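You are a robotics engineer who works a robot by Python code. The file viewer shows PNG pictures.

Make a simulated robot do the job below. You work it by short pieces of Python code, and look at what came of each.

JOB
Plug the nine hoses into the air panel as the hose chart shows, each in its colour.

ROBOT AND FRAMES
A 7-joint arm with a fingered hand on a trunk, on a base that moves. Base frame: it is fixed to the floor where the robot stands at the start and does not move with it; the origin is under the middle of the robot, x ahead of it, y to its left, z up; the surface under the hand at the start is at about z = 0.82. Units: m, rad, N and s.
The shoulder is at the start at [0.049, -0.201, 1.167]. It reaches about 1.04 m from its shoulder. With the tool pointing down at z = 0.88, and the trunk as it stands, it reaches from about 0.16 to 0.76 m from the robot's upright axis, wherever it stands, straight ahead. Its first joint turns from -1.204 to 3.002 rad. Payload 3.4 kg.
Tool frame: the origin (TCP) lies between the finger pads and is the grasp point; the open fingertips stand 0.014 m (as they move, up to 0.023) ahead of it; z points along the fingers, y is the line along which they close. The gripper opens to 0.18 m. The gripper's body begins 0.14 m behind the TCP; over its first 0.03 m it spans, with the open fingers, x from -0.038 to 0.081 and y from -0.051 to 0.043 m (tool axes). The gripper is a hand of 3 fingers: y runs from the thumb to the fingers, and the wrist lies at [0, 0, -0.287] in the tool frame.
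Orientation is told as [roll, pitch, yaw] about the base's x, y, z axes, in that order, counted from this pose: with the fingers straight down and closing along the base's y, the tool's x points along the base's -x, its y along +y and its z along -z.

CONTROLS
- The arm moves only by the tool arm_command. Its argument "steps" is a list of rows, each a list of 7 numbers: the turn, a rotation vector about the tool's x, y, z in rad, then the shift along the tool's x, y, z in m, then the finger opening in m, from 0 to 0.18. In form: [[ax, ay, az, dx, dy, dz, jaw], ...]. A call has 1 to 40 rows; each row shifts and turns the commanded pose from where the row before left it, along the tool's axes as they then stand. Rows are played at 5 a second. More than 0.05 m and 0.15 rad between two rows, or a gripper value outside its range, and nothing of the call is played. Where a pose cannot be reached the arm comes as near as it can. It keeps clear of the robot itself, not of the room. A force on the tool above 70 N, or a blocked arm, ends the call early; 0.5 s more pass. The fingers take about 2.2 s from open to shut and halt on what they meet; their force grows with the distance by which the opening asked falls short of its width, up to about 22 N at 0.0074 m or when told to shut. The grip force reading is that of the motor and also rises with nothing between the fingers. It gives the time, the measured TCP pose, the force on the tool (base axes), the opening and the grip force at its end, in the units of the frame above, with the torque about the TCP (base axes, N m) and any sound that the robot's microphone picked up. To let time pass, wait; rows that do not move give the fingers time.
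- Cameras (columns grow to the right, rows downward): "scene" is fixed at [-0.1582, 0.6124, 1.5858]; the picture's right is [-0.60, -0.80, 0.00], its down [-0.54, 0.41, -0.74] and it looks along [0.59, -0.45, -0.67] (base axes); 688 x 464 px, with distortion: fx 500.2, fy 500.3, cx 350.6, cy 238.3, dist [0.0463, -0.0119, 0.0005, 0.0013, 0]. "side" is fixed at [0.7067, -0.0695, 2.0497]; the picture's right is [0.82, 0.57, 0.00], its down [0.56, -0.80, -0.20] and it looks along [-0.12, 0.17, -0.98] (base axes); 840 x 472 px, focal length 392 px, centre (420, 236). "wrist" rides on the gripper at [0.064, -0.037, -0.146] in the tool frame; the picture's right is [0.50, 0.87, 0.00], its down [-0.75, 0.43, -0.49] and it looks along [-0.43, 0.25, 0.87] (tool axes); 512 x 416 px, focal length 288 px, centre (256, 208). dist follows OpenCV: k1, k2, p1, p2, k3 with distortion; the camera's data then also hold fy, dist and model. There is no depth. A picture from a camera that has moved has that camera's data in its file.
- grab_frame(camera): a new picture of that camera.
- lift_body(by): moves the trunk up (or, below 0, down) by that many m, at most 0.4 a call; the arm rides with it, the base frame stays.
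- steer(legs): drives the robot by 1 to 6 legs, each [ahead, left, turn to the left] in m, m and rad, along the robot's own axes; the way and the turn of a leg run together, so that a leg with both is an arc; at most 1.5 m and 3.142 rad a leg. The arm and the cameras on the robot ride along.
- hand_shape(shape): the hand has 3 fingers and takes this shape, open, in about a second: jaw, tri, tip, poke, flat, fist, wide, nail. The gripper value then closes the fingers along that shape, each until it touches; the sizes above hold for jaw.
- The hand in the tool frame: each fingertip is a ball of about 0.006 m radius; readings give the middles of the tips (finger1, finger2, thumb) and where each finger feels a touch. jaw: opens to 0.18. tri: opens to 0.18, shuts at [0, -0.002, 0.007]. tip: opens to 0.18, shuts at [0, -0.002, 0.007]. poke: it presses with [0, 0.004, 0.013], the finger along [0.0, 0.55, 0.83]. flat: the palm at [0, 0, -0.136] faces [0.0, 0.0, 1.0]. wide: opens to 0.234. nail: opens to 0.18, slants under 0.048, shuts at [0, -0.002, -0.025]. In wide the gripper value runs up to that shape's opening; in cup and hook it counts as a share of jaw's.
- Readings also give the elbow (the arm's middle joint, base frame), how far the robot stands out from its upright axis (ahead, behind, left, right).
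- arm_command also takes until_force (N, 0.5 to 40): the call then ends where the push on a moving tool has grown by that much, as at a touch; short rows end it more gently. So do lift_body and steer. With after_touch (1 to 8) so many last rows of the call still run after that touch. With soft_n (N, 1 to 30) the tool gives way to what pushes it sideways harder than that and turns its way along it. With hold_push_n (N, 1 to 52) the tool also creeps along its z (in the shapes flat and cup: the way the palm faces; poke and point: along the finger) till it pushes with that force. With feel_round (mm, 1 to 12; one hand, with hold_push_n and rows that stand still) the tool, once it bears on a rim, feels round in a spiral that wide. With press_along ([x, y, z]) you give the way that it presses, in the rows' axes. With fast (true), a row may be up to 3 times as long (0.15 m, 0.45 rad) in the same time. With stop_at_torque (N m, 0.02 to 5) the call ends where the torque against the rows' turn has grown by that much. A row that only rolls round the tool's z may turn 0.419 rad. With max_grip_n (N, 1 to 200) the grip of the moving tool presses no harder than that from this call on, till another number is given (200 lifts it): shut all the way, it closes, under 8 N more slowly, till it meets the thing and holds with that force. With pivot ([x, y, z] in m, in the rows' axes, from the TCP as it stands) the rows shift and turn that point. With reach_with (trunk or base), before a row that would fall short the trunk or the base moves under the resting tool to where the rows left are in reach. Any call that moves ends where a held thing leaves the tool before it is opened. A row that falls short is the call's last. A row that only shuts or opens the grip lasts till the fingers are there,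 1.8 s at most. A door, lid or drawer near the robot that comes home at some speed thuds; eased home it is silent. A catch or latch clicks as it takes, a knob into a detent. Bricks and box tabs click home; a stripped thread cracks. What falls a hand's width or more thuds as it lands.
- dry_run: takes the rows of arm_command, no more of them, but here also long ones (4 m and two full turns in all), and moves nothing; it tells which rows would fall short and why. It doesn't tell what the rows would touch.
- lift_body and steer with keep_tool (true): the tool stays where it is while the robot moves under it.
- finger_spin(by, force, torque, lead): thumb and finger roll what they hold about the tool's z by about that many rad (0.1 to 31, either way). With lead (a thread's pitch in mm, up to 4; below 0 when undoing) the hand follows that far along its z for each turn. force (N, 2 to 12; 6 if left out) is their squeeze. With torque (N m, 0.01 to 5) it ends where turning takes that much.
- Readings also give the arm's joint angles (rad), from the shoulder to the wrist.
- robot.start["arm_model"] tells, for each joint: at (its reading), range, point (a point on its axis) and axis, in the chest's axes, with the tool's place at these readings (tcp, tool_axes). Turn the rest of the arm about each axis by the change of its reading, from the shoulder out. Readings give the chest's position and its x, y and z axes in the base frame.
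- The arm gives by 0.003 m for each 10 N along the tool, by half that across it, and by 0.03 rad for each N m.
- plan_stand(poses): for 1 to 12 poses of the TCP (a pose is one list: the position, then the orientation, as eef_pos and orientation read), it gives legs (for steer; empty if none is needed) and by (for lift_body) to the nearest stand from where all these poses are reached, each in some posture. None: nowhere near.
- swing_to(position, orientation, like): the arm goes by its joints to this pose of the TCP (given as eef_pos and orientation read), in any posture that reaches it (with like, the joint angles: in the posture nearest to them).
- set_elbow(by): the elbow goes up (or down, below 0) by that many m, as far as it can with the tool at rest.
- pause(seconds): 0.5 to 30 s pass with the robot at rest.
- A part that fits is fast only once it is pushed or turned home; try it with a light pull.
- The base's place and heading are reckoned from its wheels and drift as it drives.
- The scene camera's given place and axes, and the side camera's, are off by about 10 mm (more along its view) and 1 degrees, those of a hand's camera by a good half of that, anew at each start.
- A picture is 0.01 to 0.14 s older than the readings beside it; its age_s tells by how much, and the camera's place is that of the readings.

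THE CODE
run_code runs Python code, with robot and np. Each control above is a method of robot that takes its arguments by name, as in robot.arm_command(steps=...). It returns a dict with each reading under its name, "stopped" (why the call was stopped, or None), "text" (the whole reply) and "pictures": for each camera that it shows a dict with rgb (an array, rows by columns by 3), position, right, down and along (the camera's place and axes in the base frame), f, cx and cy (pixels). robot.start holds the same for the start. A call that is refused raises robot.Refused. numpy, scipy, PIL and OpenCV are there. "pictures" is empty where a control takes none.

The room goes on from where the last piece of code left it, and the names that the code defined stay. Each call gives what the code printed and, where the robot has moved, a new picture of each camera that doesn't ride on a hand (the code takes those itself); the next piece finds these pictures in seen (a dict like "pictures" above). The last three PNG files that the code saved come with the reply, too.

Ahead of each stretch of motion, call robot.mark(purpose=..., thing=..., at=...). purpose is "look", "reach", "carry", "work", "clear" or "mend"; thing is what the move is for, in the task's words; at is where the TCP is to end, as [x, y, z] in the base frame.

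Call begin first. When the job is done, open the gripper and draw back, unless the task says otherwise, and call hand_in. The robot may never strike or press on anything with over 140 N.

Request:
begin()

```text
The code runs in /workdir/runs/start0.
clock: 0.0
eef_pos: [0.3494, 0.0966, 1.1659]
orientation: [0.001, 0.0, 0.0]
contact_force: [0.0, 0.0, 0.2]
wrist_torque: [0.02, -0.03, -0.03]
gripper_width: 0.18
grasp_force: 0.0
shape: jaw
fingertips: [[0.0826, 0.0486, 0.0072], [-0.0831, 0.049, 0.0075], [0.0003, -0.0957, 0.0064]]
joint angles: [1.97, 0.138, -0.991, 1.981, 2.136, -1.977, 0.482]
elbow: [0.4111, -0.226, 1.299]
trunk travel left (down, up): [-0.275, 0.267]
robot x, y, heading: [0.0011, 0.001, 0.001]
stands out: [0.496, 0.256, 0.237, 0.308]
chest position: [0.0331, -0.0011, 1.1692]
chest axes: [[0.9951, 0.0002, -0.099], [0.0, 1.0, 0.0019], [0.099, -0.0019, 0.9951]]
at 0 s; pictures: scene, side
```

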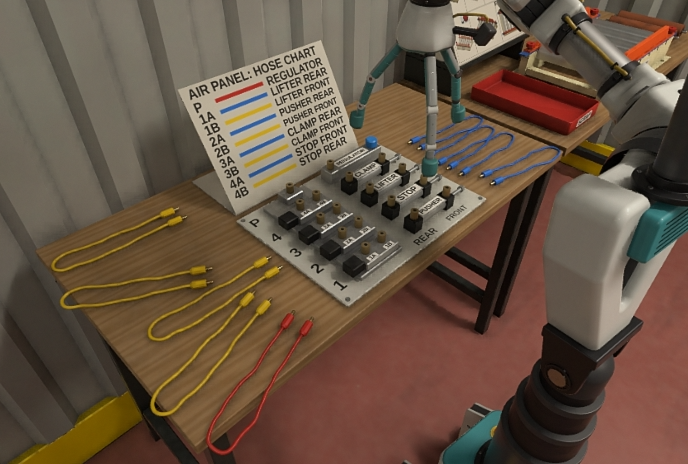

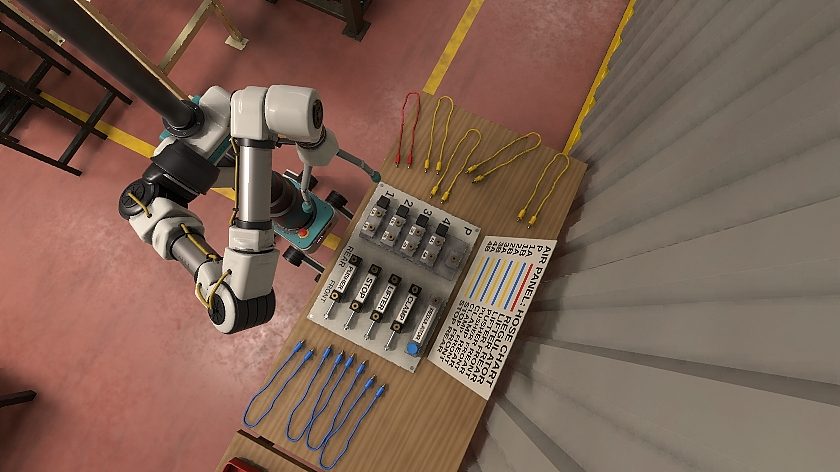

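```python
import cv2, os
from PIL import Image
print(os.getcwd())
S=robot.start
print(S.keys())
for k,v in S['pictures'].items():
    print(k,{a:b for a,b in v.items() if a!='rgb'})
print(S['arm_model'])
def save(name,img): Image.fromarray(img).save(name)
def crop(p,x0,y0,x1,y1,s,name):
    im=p['rgb'] if isinstance(p,dict) else p
    c=cv2.resize(im[y0:y1,x0:x1],None,fx=s,fy=s,interpolation=cv2.INTER_CUBIC)
    save(name,c)
w=robot.grab_frame(camera='wrist')
print(w['text'])
print({a:b for a,b in w['pictures']['wrist'].items() if a!='rgb'})
crop(S['pictures']['scene'],170,30,500,310,4,'a.png')
crop(S['pictures']['side'],290,170,570,410,5,'b.png')
crop(w['pictures']['wrist'],0,0,512,416,2,'c.png')
```

```text
/workdir/runs/start0
dict_keys(['stopped', 'text', 'clock', 'eef_pos', 'orientation', 'contact_force', 'wrist_torque', 'gripper_width', 'grasp_force', 'shape', 'fingertips', 'joint angles', 'elbow', 'trunk travel left (down, up)', 'robot x, y, heading', 'stands out', 'chest position', 'chest axes', 'pictures', 'arm_model'])
scene {'position': array([-0.1582,  0.6124,  1.5858]), 'right': array([-0.6028, -0.7979,  0.    ]), 'down': array([-0.5382,  0.4067, -0.7382]), 'along': array([ 0.589 , -0.445 , -0.6746]), 'f': 500.2, 'cx': 350.6, 'cy': 238.3, 'fy': 500.3, 'dist': array([ 0.0463, -0.0119,  0.0005,  0.0013,  0.    ]), 'model': 'radial', 'age_s': 0.033}
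wrist {'position': array([0.2861, 0.0583, 1.311 ]), 'right': array([-5.009e-01,  8.655e-01, -5.000e-04]), 'down': array([0.7536, 0.4364, 0.4917]), 'along': array([ 0.4258,  0.2459, -0.8708]), 'f': 288.4, 'cx': 256.0, 'cy': 208.0, 'age_s': 0.046}
side {'position': array([ 0.7067, -0.0695,  2.0497]), 'right': array([0.8215, 0.5703, 0.    ]), 'down': array([ 0.5584, -0.8043, -0.2032]), 'along': array([-0.1159,  0.1669, -0.9791]), 'f': 392.0, 'cx': 420.0, 'cy': 236.0, 'age_s': 0.032}
{'at': [1.96995, 0.13875, -0.99082, 1.98112, 2.13593, -1.97693, 0.48136], 'range': [[-1.15192, 2.96706], [-0.40143, 2.56563], [-2.56563, 2.56563], [0.03491, 2.51327], [-2.86234, 2.86234], [-2.00713, 2.00713], [-3.00197, 3.00197]], 'point': [[0.0161, -0.1238, 0.0006], [0.0161, -0.1987, 0.0007], [0.1213, -0.2146, 0.0455], [0.3633, -0.2251, 0.1676], [0.3362, -0.1258, 0.2256], [0.283, 0.1019, 0.3154], [0.2886, 0.1017, 0.2607]], 'axis': [[-0.0002, -1.0, 0.0019], [0.3916, -0.0018, -0.9201], [0.9113, -0.1377, 0.3881], [-0.3974, -0.5412, 0.7411], [-0.4625, 0.8156, 0.3476], [0.8821, 0.4626, 0.0882], [0.1011, -0.003, -0.9949]], 'slides': [False, False, False, False, False, False, False], 'tcp': [0.312, 0.101, 0.0297], 'tool_axes': [[-0.9949, 0.0003, -0.1011], [0.0006, 1.0, -0.0029], [0.1011, -0.003, -0.9949]]}
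taken
{'position': array([0.2861, 0.0583, 1.311 ]), 'right': array([-5.009e-01,  8.655e-01, -5.000e-04]), 'down': array([0.7536, 0.4364, 0.4917]), 'along': array([ 0.4258,  0.2459, -0.8708]), 'f': 288.4, 'cx': 256.0, 'cy': 208.0, 'age_s': 0.046}
at 0 s; pictures: a.png, b.png, c.png
```

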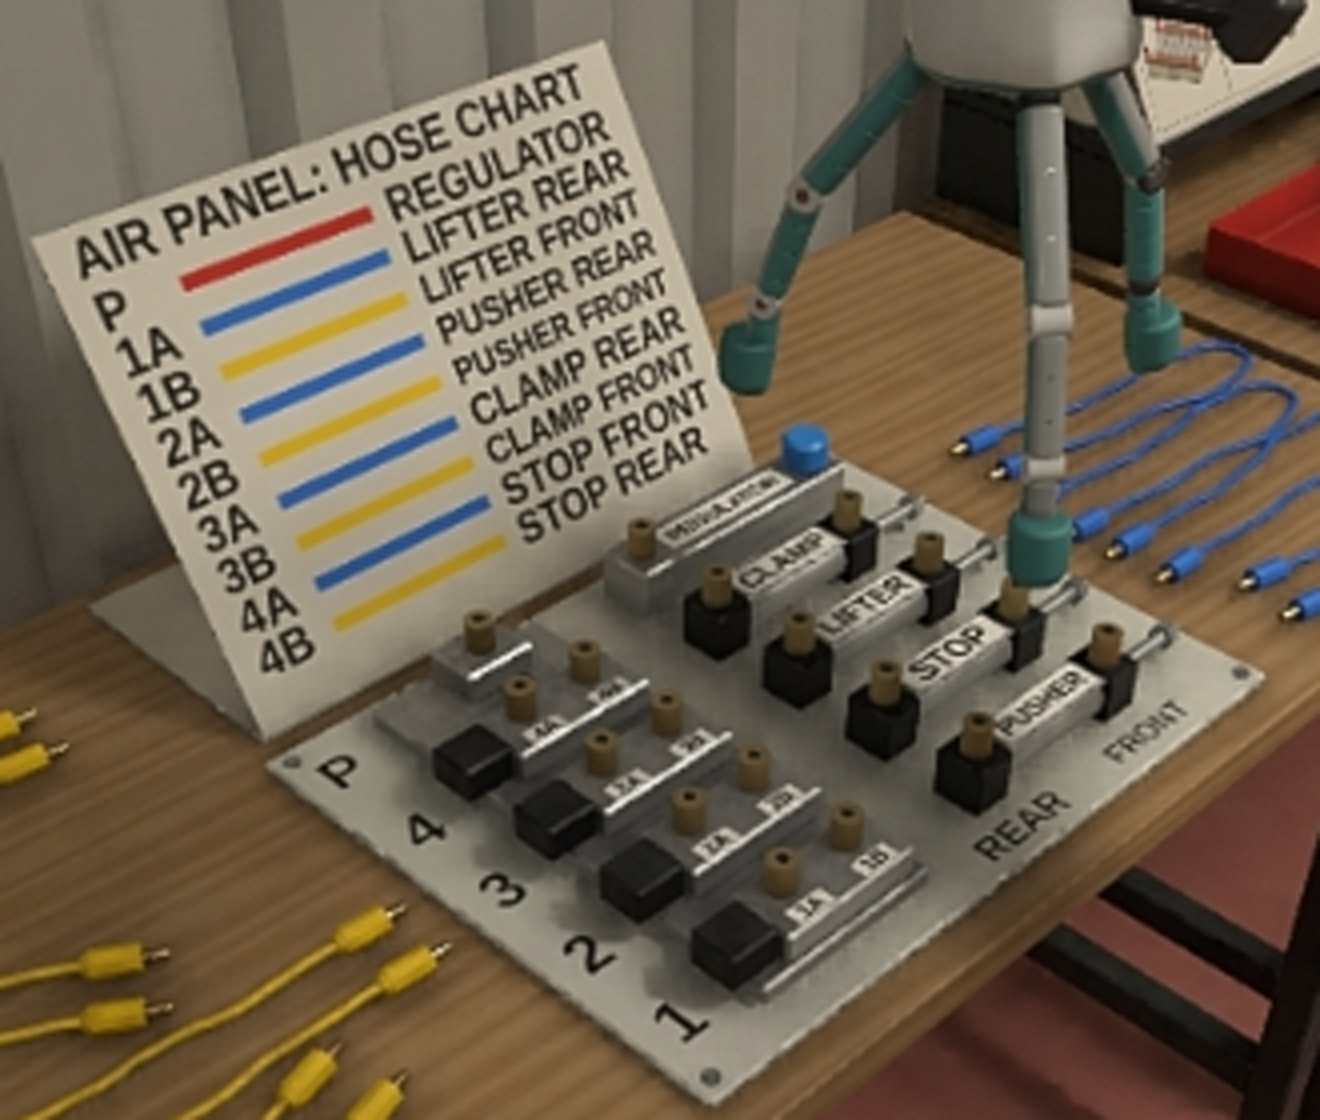

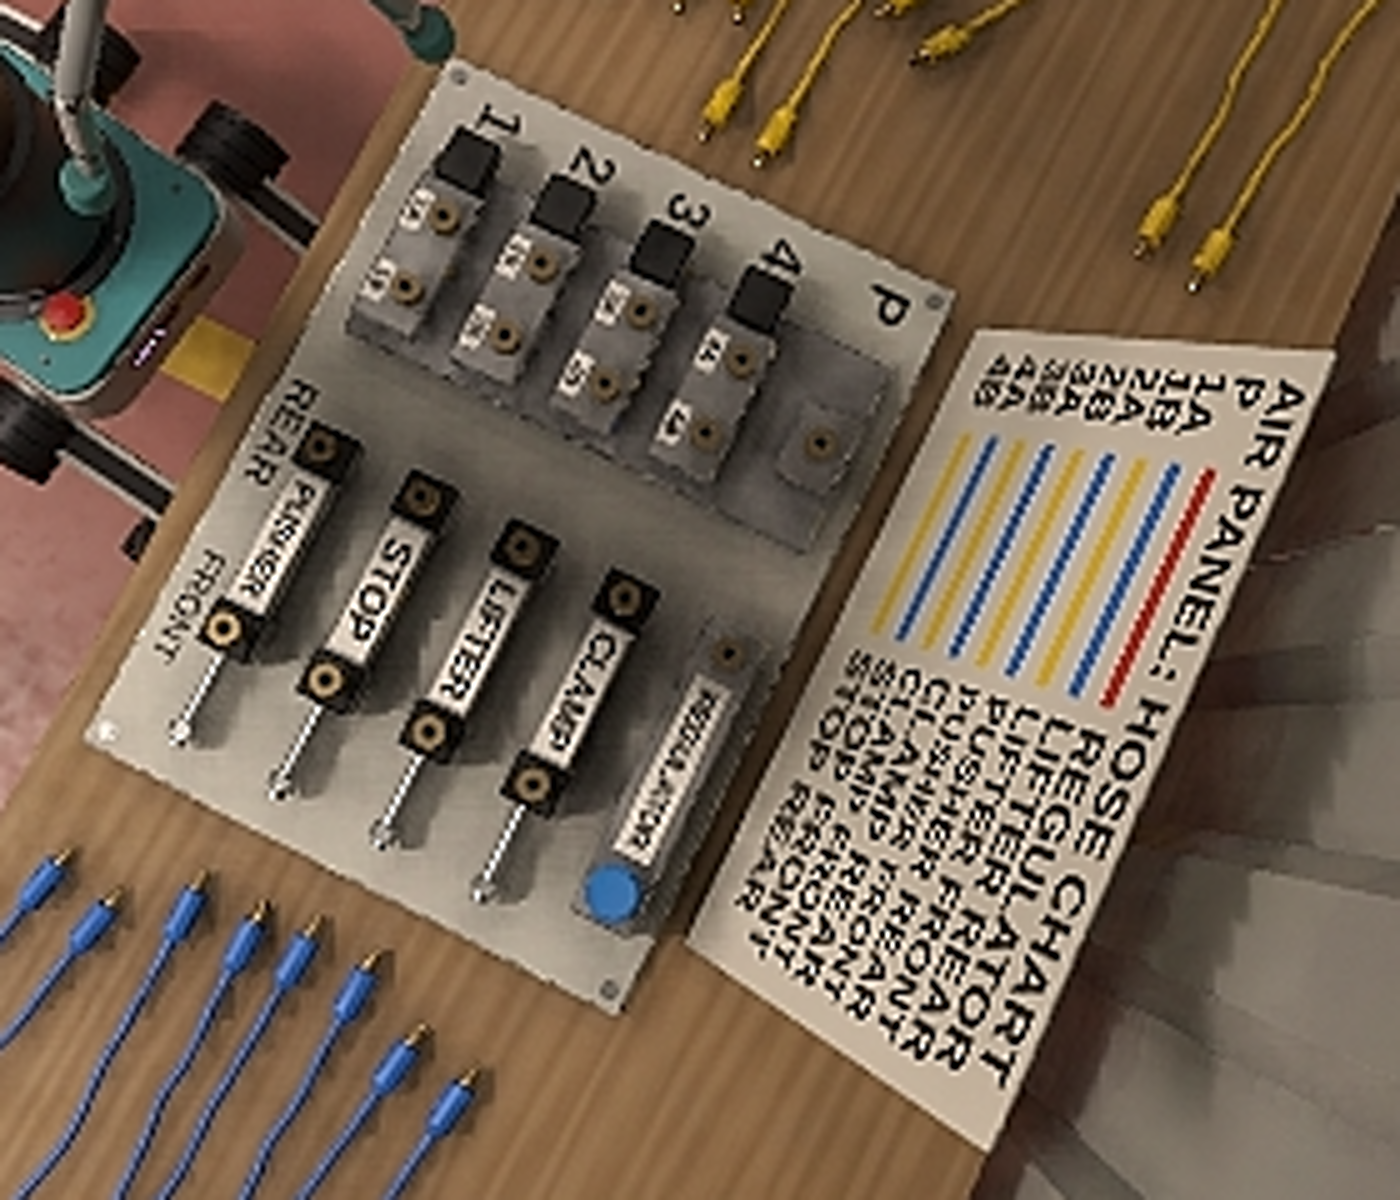

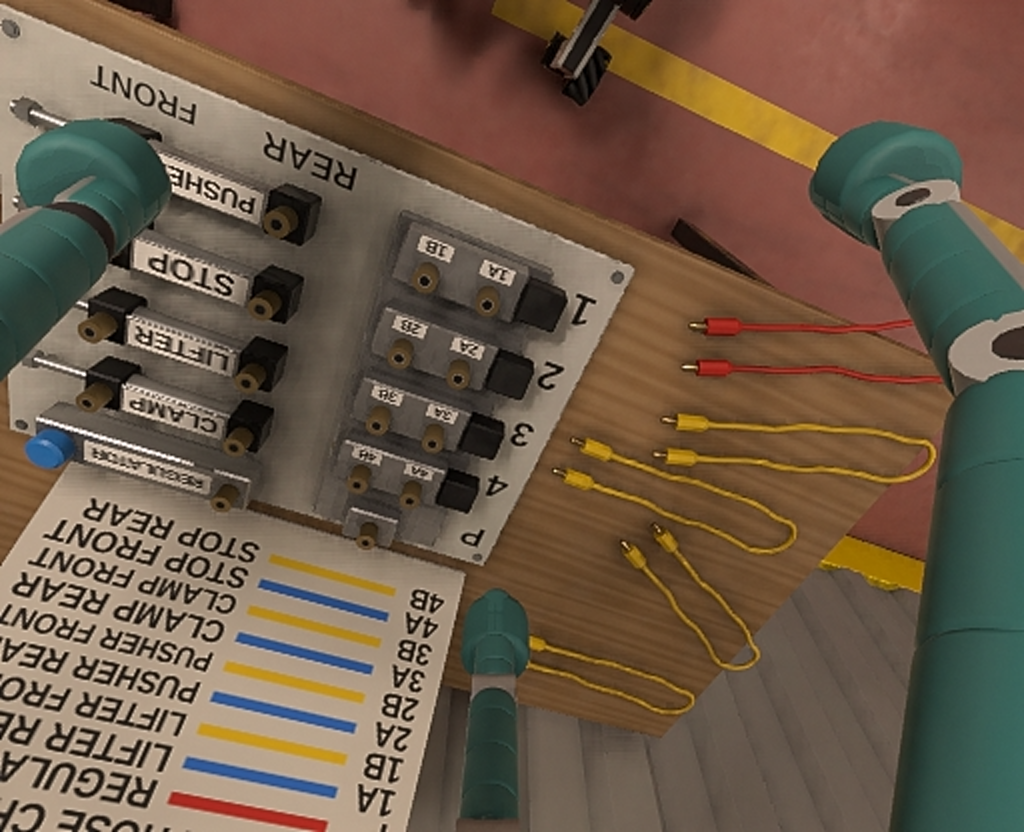

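```python
P0=dict(S['pictures'])
P0['wrist']=w['pictures']['wrist']
def gridcrop(p,x0,y0,x1,y1,s,name,step=10,pts=None):
    im=p['rgb'] if isinstance(p,dict) else p
    c=cv2.resize(im[y0:y1,x0:x1],None,fx=s,fy=s,interpolation=cv2.INTER_CUBIC).copy()
    for x in range((x0+step-1)//step*step,x1,step):
        X=int((x-x0+0.5)*s); cv2.line(c,(X,0),(X,8),(255,255,255),1); cv2.putText(c,str(x),(X-12,20),0,0.4,(255,255,255),1)
    for y in range((y0+step-1)//step*step,y1,step):
        Y=int((y-y0+0.5)*s); cv2.line(c,(0,Y),(8,Y),(255,255,255),1); cv2.putText(c,str(y),(10,Y+4),0,0.4,(255,255,255),1)
    if pts is not None:
        for q in pts:
            cv2.drawMarker(c,(int(round((q[0]-x0+0.5)*s)),int(round((q[1]-y0+0.5)*s))),(255,0,255),cv2.MARKER_CROSS,9,1)
    save(name,c)
gridcrop(P0['scene'],30,190,330,464,4,'a.png',20)
gridcrop(P0['side'],380,80,590,240,6,'b.png',20)
gridcrop(P0['side'],230,320,410,472,6,'c.png',20)
```

```text
at 0 s; pictures: a.png, b.png, c.png
```

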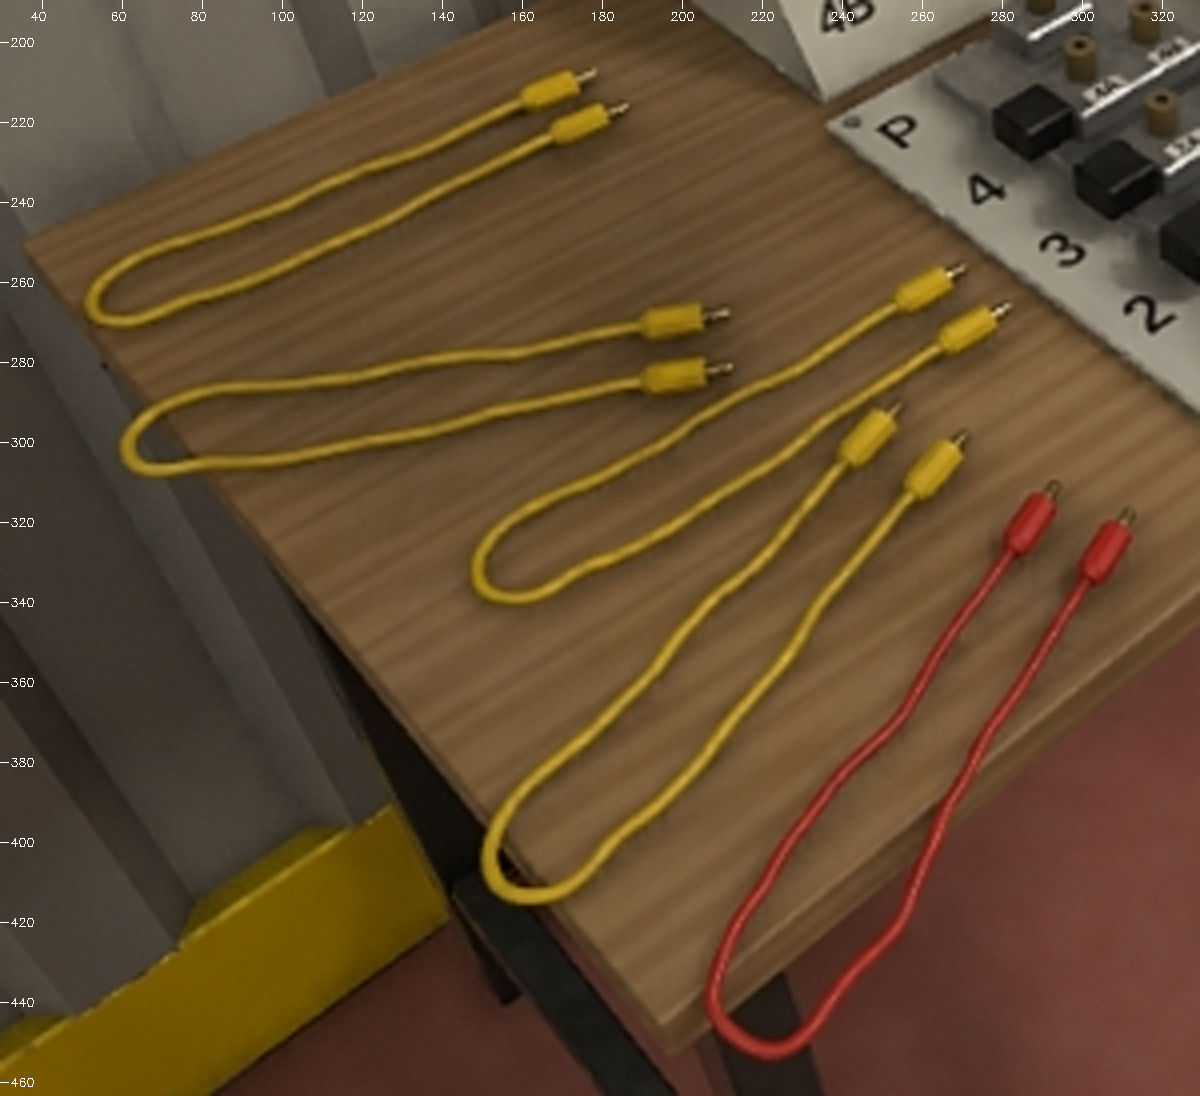

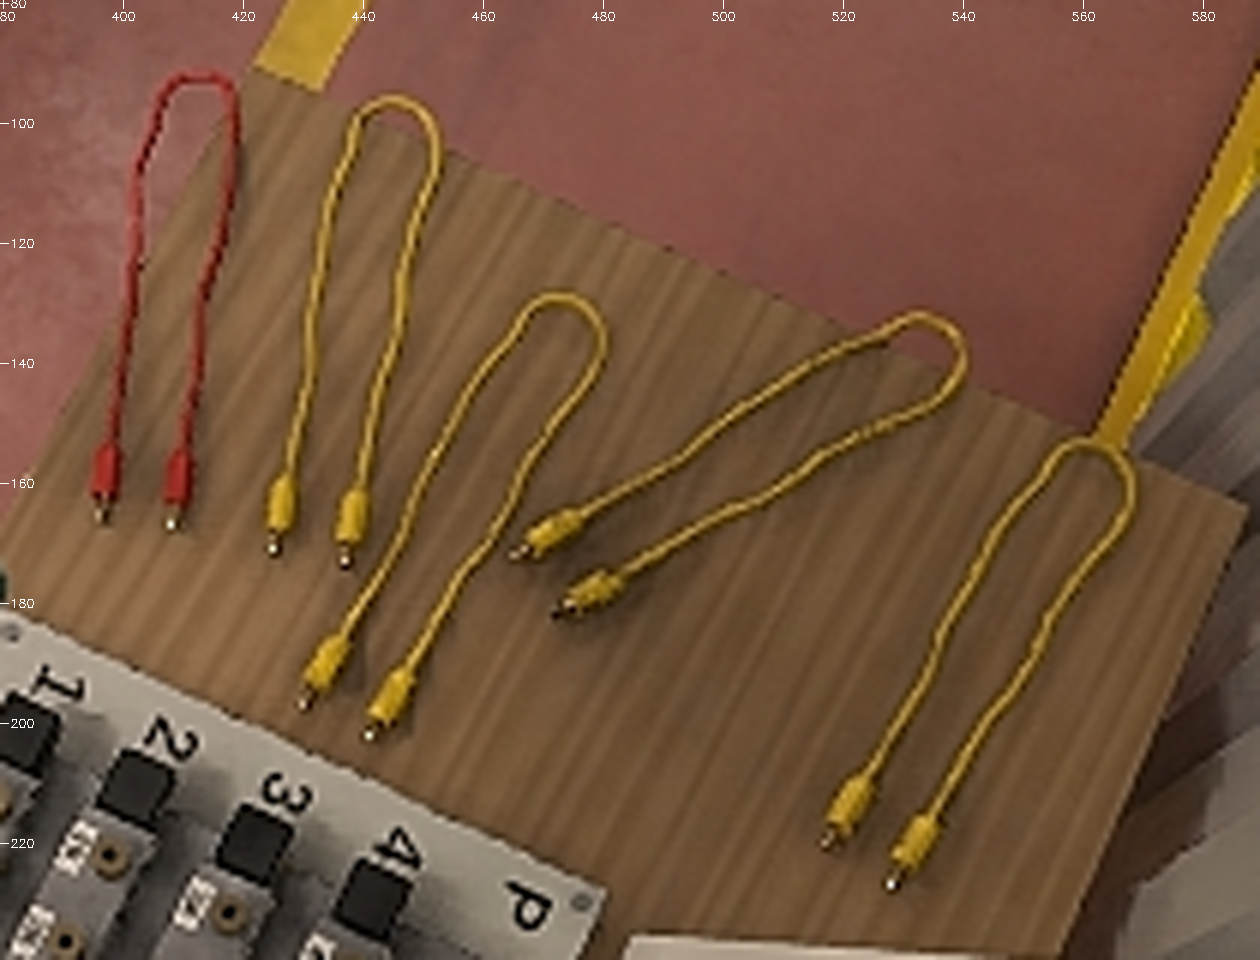

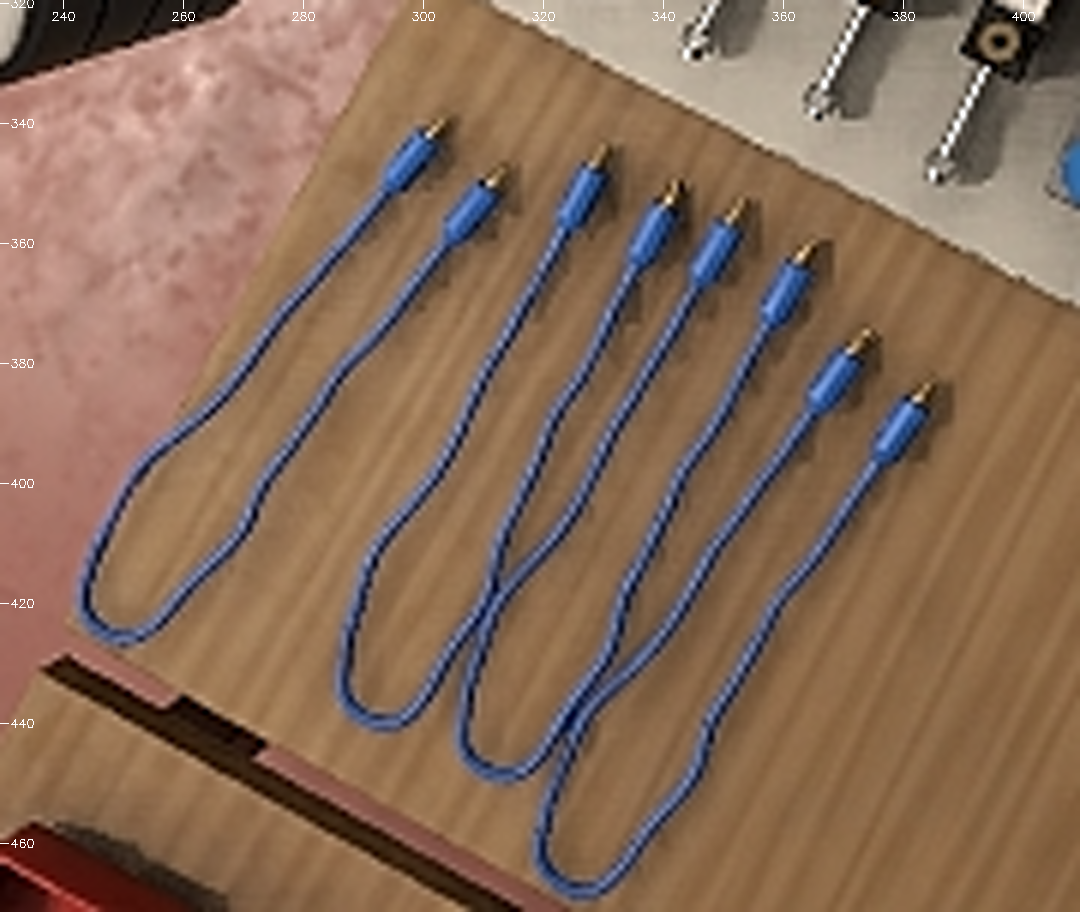

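```python
def un(c,x0,y0,s): return np.array([x0+(c[0]+0.5)/s-0.5,y0+(c[1]+0.5)/s-0.5])
side_raw={'1A':(443,215),'1B':(404,287),'2A':(541,263),'2B':(503,336),'3A':(640,310),'3B':(605,384),'4A':(741,358),'4B':(706,433),'P':(819,442),
'PR':(321,446),'SR':(422,497),'LR':(522,547),'CR':(624,598),'REG':(728,653),'PF':(225,628),'SF':(325,680),'LF':(429,733),'CF':(532,785),'s1':(458,76),'s2':(934,301),'s3':(608,989),'s4':(105,733)}
scene_raw={'1A':(783,859),'1B':(846,812),'2A':(689,797),'2B':(753,754),'3A':(601,740),'3B':(667,700),'4A':(519,686),'4B':(585,649),'P':(479,618),
'PR':(980,722),'SR':(886,669),'LR':(800,620),'CR':(718,572),'REG':(641,526),'PF':(1108,631),'LF':(930,539),'CF':(848,497),'s1':(711,1077),'s2':(292,763),'s4':(1240,673)}
wr_raw={'1A':(487,304),'1B':(424,281),'2A':(458,378),'2B':(398,357),'3A':(432,442),'3B':(377,424),'4A':(411,498),'4B':(358,482),'P':(367,541),
'PR':(279,224),'SR':(259,307),'LR':(247,380),'CR':(236,444),'REG':(223,502),'LF':(90,331),'CF':(90,400),'s1':(617,277),'s2':(478,557),'s3':(21,425),'s4':(11,29)}
def refine(img,q,r=2):
    g=cv2.GaussianBlur(img.astype(np.float32)[...,0],(0,0),0.5)
    G=cv2.resize(g[int(q[1])-6:int(q[1])+7,int(q[0])-6:int(q[0])+7],None,fx=10,fy=10,interpolation=cv2.INTER_CUBIC)
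    yy,xx=np.mgrid[:G.shape[0],:G.shape[1]]
    X=int(q[0])-6+(xx+.5)/10-.5;Y=int(q[1])-6+(yy+.5)/10-.5
    c=np.array(q,float)
    for i in range(5):
        m=(X-c[0])**2+(Y-c[1])**2<r*r
        v=G[m];t=np.percentile(v,50);wt=np.clip(t-v,0,None)
        c=np.array([(X[m]*wt).sum(),(Y[m]*wt).sum()])/wt.sum()
    return c
obs0={'side':{k:un(v,290,170,5) for k,v in side_raw.items()},'scene':{k:un(v,170,30,4) for k,v in scene_raw.items()},'wrist':{k:un(v,0,0,2) for k,v in wr_raw.items()}}
for cam in obs0:
    for k in obs0[cam]:
        if k[0]!='s':
            q=refine(P0[cam]['rgb'],obs0[cam][k],{'side':1.8,'scene':1.6,'wrist':2.5}[cam])
            obs0[cam][k]=q
gridcrop(P0['scene'],230,130,500,310,5,'a.png',20,obs0['scene'].values())
gridcrop(P0['side'],300,175,490,380,6,'b.png',20,obs0['side'].values())
gridcrop(P0['wrist'],0,0,330,300,4,'c.png',20,obs0['wrist'].values())
```

```text
at 0 s; pictures: a.png, b.png, c.png
```

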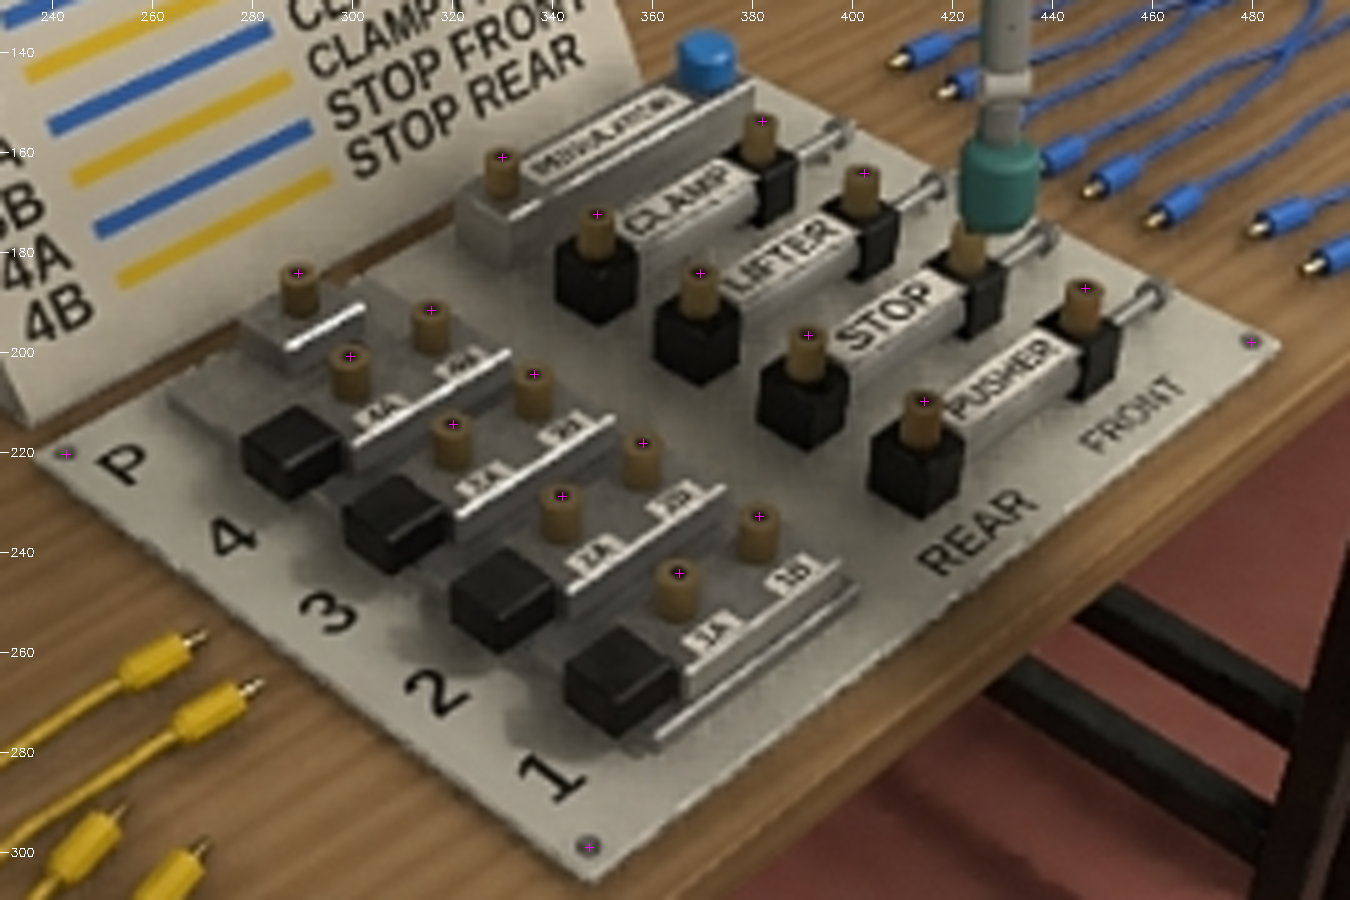

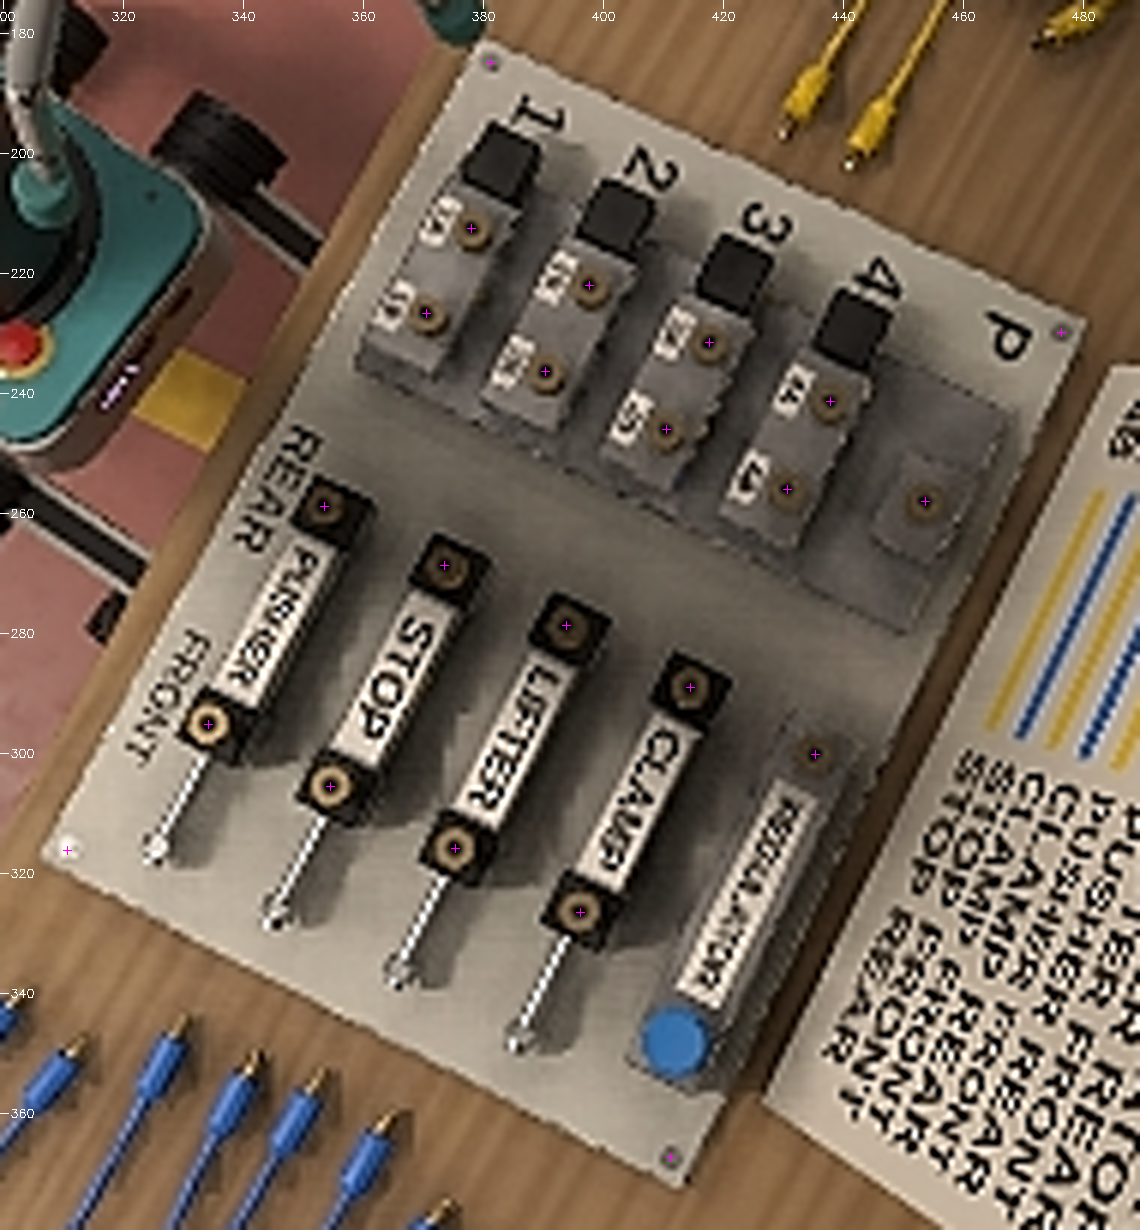

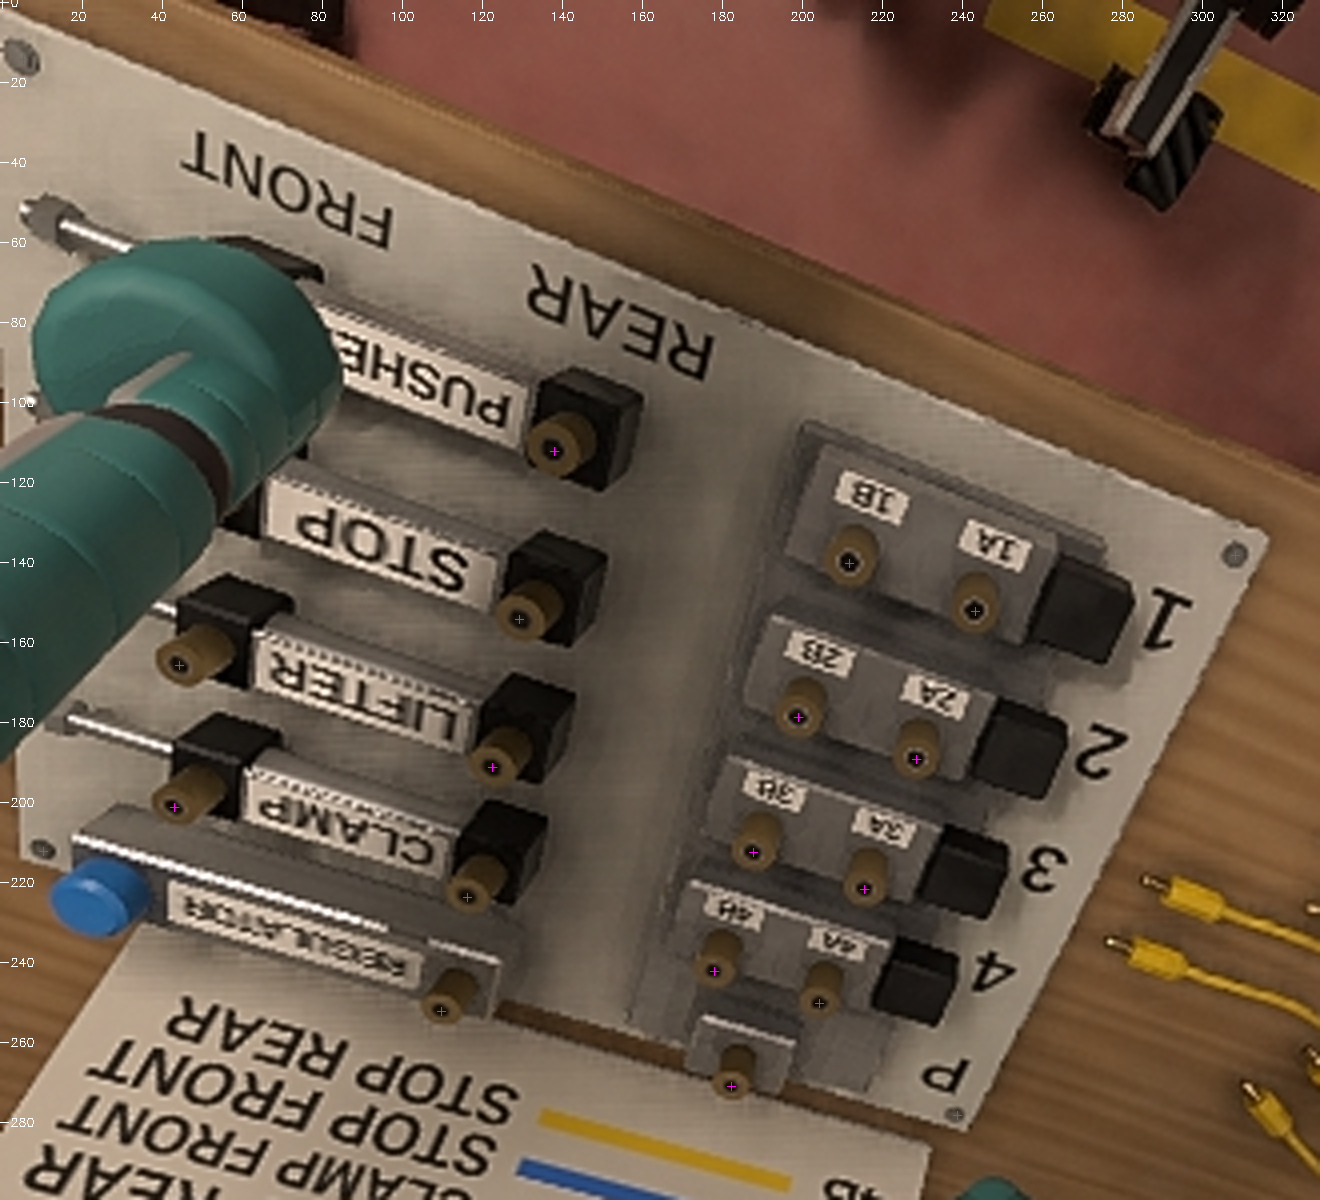

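```python
from scipy.spatial.transform import Rotation as Rot
from scipy.optimize import least_squares
np.set_printoptions(precision=4,suppress=True,linewidth=160)
for k,v in dict(Ra=(104,473),Rb=(178,480),Y1a=(280,505),Y1b=(351,517),Y2a=(325,662),Y2b=(391,694),Y3a=(554,533),Y3b=(595,590),Y4a=(849,803),Y4b=(915,843)).items(): obs0['side'][k]=un(v,380,80,6)
for k,v in dict(B1a=(410,161),B1b=(471,212),B2a=(581,197),B2b=(653,235),B3a=(715,254),B3b=(785,292),B4a=(835,380),B4b=(900,430)).items(): obs0['side'][k]=un(v,230,320,6)
for k,v in dict(Ra=(1106,553),Rb=(1030,524),Y1a=(935,468),Y1b=(870,437),Y2a=(968,330),Y2b=(923,290),Y3a=(673,375),Y3b=(672,320),Y4a=(580,124),Y4b=(550,91)).items(): obs0['scene'][k]=un(v,30,190,4)
for k,v in dict(B1b=(1285,215),B2a=(1180,204),B2b=(1120,175),B3a=(1062,153),B4b=(928,49)).items(): obs0['scene'][k]=un(v,230,130,5)
for k,v in dict(Ra=(722,326),Rb=(713,368),Y1a=(692,422),Y1b=(681,457),Y2a=(597,450),Y2b=(577,479),Y3a=(666,541),Y3b=(635,557)).items(): obs0['wrist'][k]=un(v,0,0,2)
def camof(p,d=None):
    R=np.array([p['right'],p['down'],p['along']]).T
    U,_,Vt=np.linalg.svd(R);R=U@Vt
    t=np.array(p['position'],float)
    if d is not None:
        t=t+R@d[:3]; R=R@Rot.from_rotvec(d[3:6]).as_matrix()
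    return dict(R=R,t=t,f=p['f'],fy=p.get('fy',p['f']),cx=p['cx'],cy=p['cy'],dist=p.get('dist',None))
PIXOFF=0.5
def proj(c,X):
    X=np.asarray(X,float);Q=(X-c['t'])@c['R'];x=Q[...,0]/Q[...,2];y=Q[...,1]/Q[...,2]
    if c['dist'] is not None:
        k1,k2,p1,p2,k3=c['dist'];r2=x*x+y*y;rad=1+k1*r2+k2*r2**2+k3*r2**3
        x,y=x*rad+2*p1*x*y+p2*(r2+2*x*x),y*rad+p1*(r2+2*y*y)+2*p2*x*y
    return np.stack([c['f']*x+c['cx']-PIXOFF,c['fy']*y+c['cy']-PIXOFF],-1)
def ray(c,q):
    x=(q[0]+PIXOFF-c['cx'])/c['f'];y=(q[1]+PIXOFF-c['cy'])/c['fy']
    if c['dist'] is not None:
        x,y=cv2.undistortPoints(np.array([[[x,y]]]),np.eye(3),np.array(c['dist']))[0,0]
    d=c['R']@np.array([x,y,1.]);return d/np.linalg.norm(d)
def onz(c,q,z):
    d=ray(c,q);return c['t']+d*(z-c['t'][2])/d[2]
names=sorted(obs0['side'].keys())
cams=['scene','side','wrist']
X0=np.array([onz(camof(P0['side']),obs0['side'][k],0.85) for k in names])
def res(x):
    r=[];X=x[18:].reshape(-1,3)
    for i,cn in enumerate(cams):
        d=x[6*i:6*i+6];c=camof(P0[cn],d)
        sc=0.6 if cn=='wrist' else 1
        r+=list(d[:3]/(np.array([.007,.007,.012])*sc))+list(d[3:]/(0.012*sc))
        for j,k in enumerate(names):
            if k in obs0[cn]: r+=list((proj(c,X[j])-obs0[cn][k])/(0.25 if k[0] not in 'RYBs' or k=='REG' else 0.5))
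    pl=[j for j,k in enumerate(names) if k[0] in 'RYB' and k!='REG']
    r+=list((X[pl,2]-X[pl,2].mean())/0.001)
    return np.array(r)
sol=least_squares(res,np.r_[np.zeros(18),X0.ravel()])
print(sol.cost,sol.x[:18].reshape(3,6))
XX=dict(zip(names,sol.x[18:].reshape(-1,3)))
for k in names: print(k,XX[k])
D={cn:sol.x[6*i:6*i+6] for i,cn in enumerate(cams)}
```

```text
11.006192583601809 [[ 0.0013 -0.0002  0.0044  0.0094  0.0122 -0.0082]
 [-0.0004 -0.0004 -0.0052 -0.0003  0.001   0.0044]
 [ 0.0006  0.0002  0.0014 -0.0089  0.0017 -0.0017]]
1A [0.4231 0.1168 0.8852]
1B [0.4303 0.0672 0.8853]
2A [0.4905 0.1266 0.8854]
2B [0.498  0.0771 0.8851]
3A [0.558  0.1365 0.8853]
3B [0.5654 0.0869 0.8852]
4A [0.6258 0.1464 0.8848]
4B [0.6328 0.0967 0.8852]
B1a [ 0.4548 -0.3496  0.8317]
B1b [ 0.4953 -0.3518  0.8318]
B2a [ 0.5357 -0.3151  0.8317]
B2b [ 0.5753 -0.3098  0.8315]
B3a [ 0.6074 -0.2991  0.8318]
B3b [ 0.647  -0.2936  0.8317]
B4a [ 0.6918 -0.313   0.8317]
B4b [ 0.7312 -0.3143  0.8317]
CF [ 0.6665 -0.1318  0.8856]
CR [ 0.6492 -0.0124  0.8854]
LF [ 0.5989 -0.1415  0.8861]
LR [ 0.5812 -0.0221  0.8858]
P [0.6937 0.131  0.8851]
PF [ 0.4641 -0.1612  0.886 ]
PR [ 0.4465 -0.0416  0.8858]
REG [ 0.718  -0.0045  0.8852]
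Ra [0.3531 0.3121 0.8315]
Rb [0.3887 0.3316 0.8316]
SF [ -71.6795  -33.6147 -480.4827]
SR [ 0.514  -0.0323  0.8854]
Y1a [0.4437 0.351  0.8323]
Y1b [0.4804 0.3669 0.8324]
Y2a [0.5157 0.2903 0.832 ]
Y2b [0.5556 0.2939 0.8318]
Y3a [0.5774 0.4246 0.8313]
Y3b [0.6136 0.4089 0.8314]
Y4a [0.7919 0.3841 0.8318]
Y4b [0.8321 0.3857 0.8314]
s1 [0.3639 0.2072 0.8311]
s2 [0.7022 0.2576 0.8303]
s3 [ 0.7703 -0.2054  0.8334]
s4 [ 0.4327 -0.2565  0.8303]
at 0 s; pictures: none, as the robot has not moved
```

```python
R0=np.diag([-1.,1.,-1.])
def ori2R(o): return Rot.from_euler('xyz',o).as_matrix()@R0
def R2ori(R): return Rot.from_matrix(R@R0.T).as_euler('xyz')
def pose(r): return np.array(r['eef_pos'],float),ori2R(r['orientation'])
p,R=pose(S)
tips=p+np.array(S['fingertips'])@R.T
CS=camof(P0['scene'],D['scene']);CT=camof(P0['side'],D['side']);CW=camof(P0['wrist'],D['wrist'])
print(tips, proj(CS,tips),proj(CT,tips),proj(CW,tips))
gridcrop(P0['scene'],335,0,505,190,6,'a.png',20,list(proj(CS,tips))+[proj(CS,p)])
gridcrop(P0['side'],280,110,400,220,8,'b.png',20,list(proj(CT,tips))+[proj(CT,p)])
gridcrop(P0['wrist'],0,0,512,416,2,'c.png',20,list(proj(CW,tips))+[proj(CW,p)])
print(S['text'])
```

```text
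[[0.2668 0.1452 1.1587]
 [0.4325 0.1456 1.1584]
 [0.3491 0.0009 1.1594]] [[422.2545 173.5349]
 [353.9633 128.1127]
 [450.9163 122.2903]] [[321.6975 139.5198]
 [376.4725 175.6314]
 [312.2201 204.2609]] [[424.2093 101.7422]
 [257.149  302.7882]
 [ 89.9462  98.9492]]
clock: 0.0
eef_pos: [0.3494, 0.0966, 1.1659]
orientation: [0.001, 0.0, 0.0]
contact_force: [0.0, 0.0, 0.2]
wrist_torque: [0.02, -0.03, -0.03]
gripper_width: 0.18
grasp_force: 0.0
shape: jaw
fingertips: [[0.0826, 0.0486, 0.0072], [-0.0831, 0.049, 0.0075], [0.0003, -0.0957, 0.0064]]
joint angles: [1.97, 0.138, -0.991, 1.981, 2.136, -1.977, 0.482]
elbow: [0.4111, -0.226, 1.299]
trunk travel left (down, up): [-0.275, 0.267]
robot x, y, heading: [0.0011, 0.001, 0.001]
stands out: [0.496, 0.256, 0.237, 0.308]
chest position: [0.0331, -0.0011, 1.1692]
chest axes: [[0.9951, 0.0002, -0.099], [0.0, 1.0, 0.0019], [0.099, -0.0019, 0.9951]]
at 0 s; pictures: a.png, b.png, c.png
```

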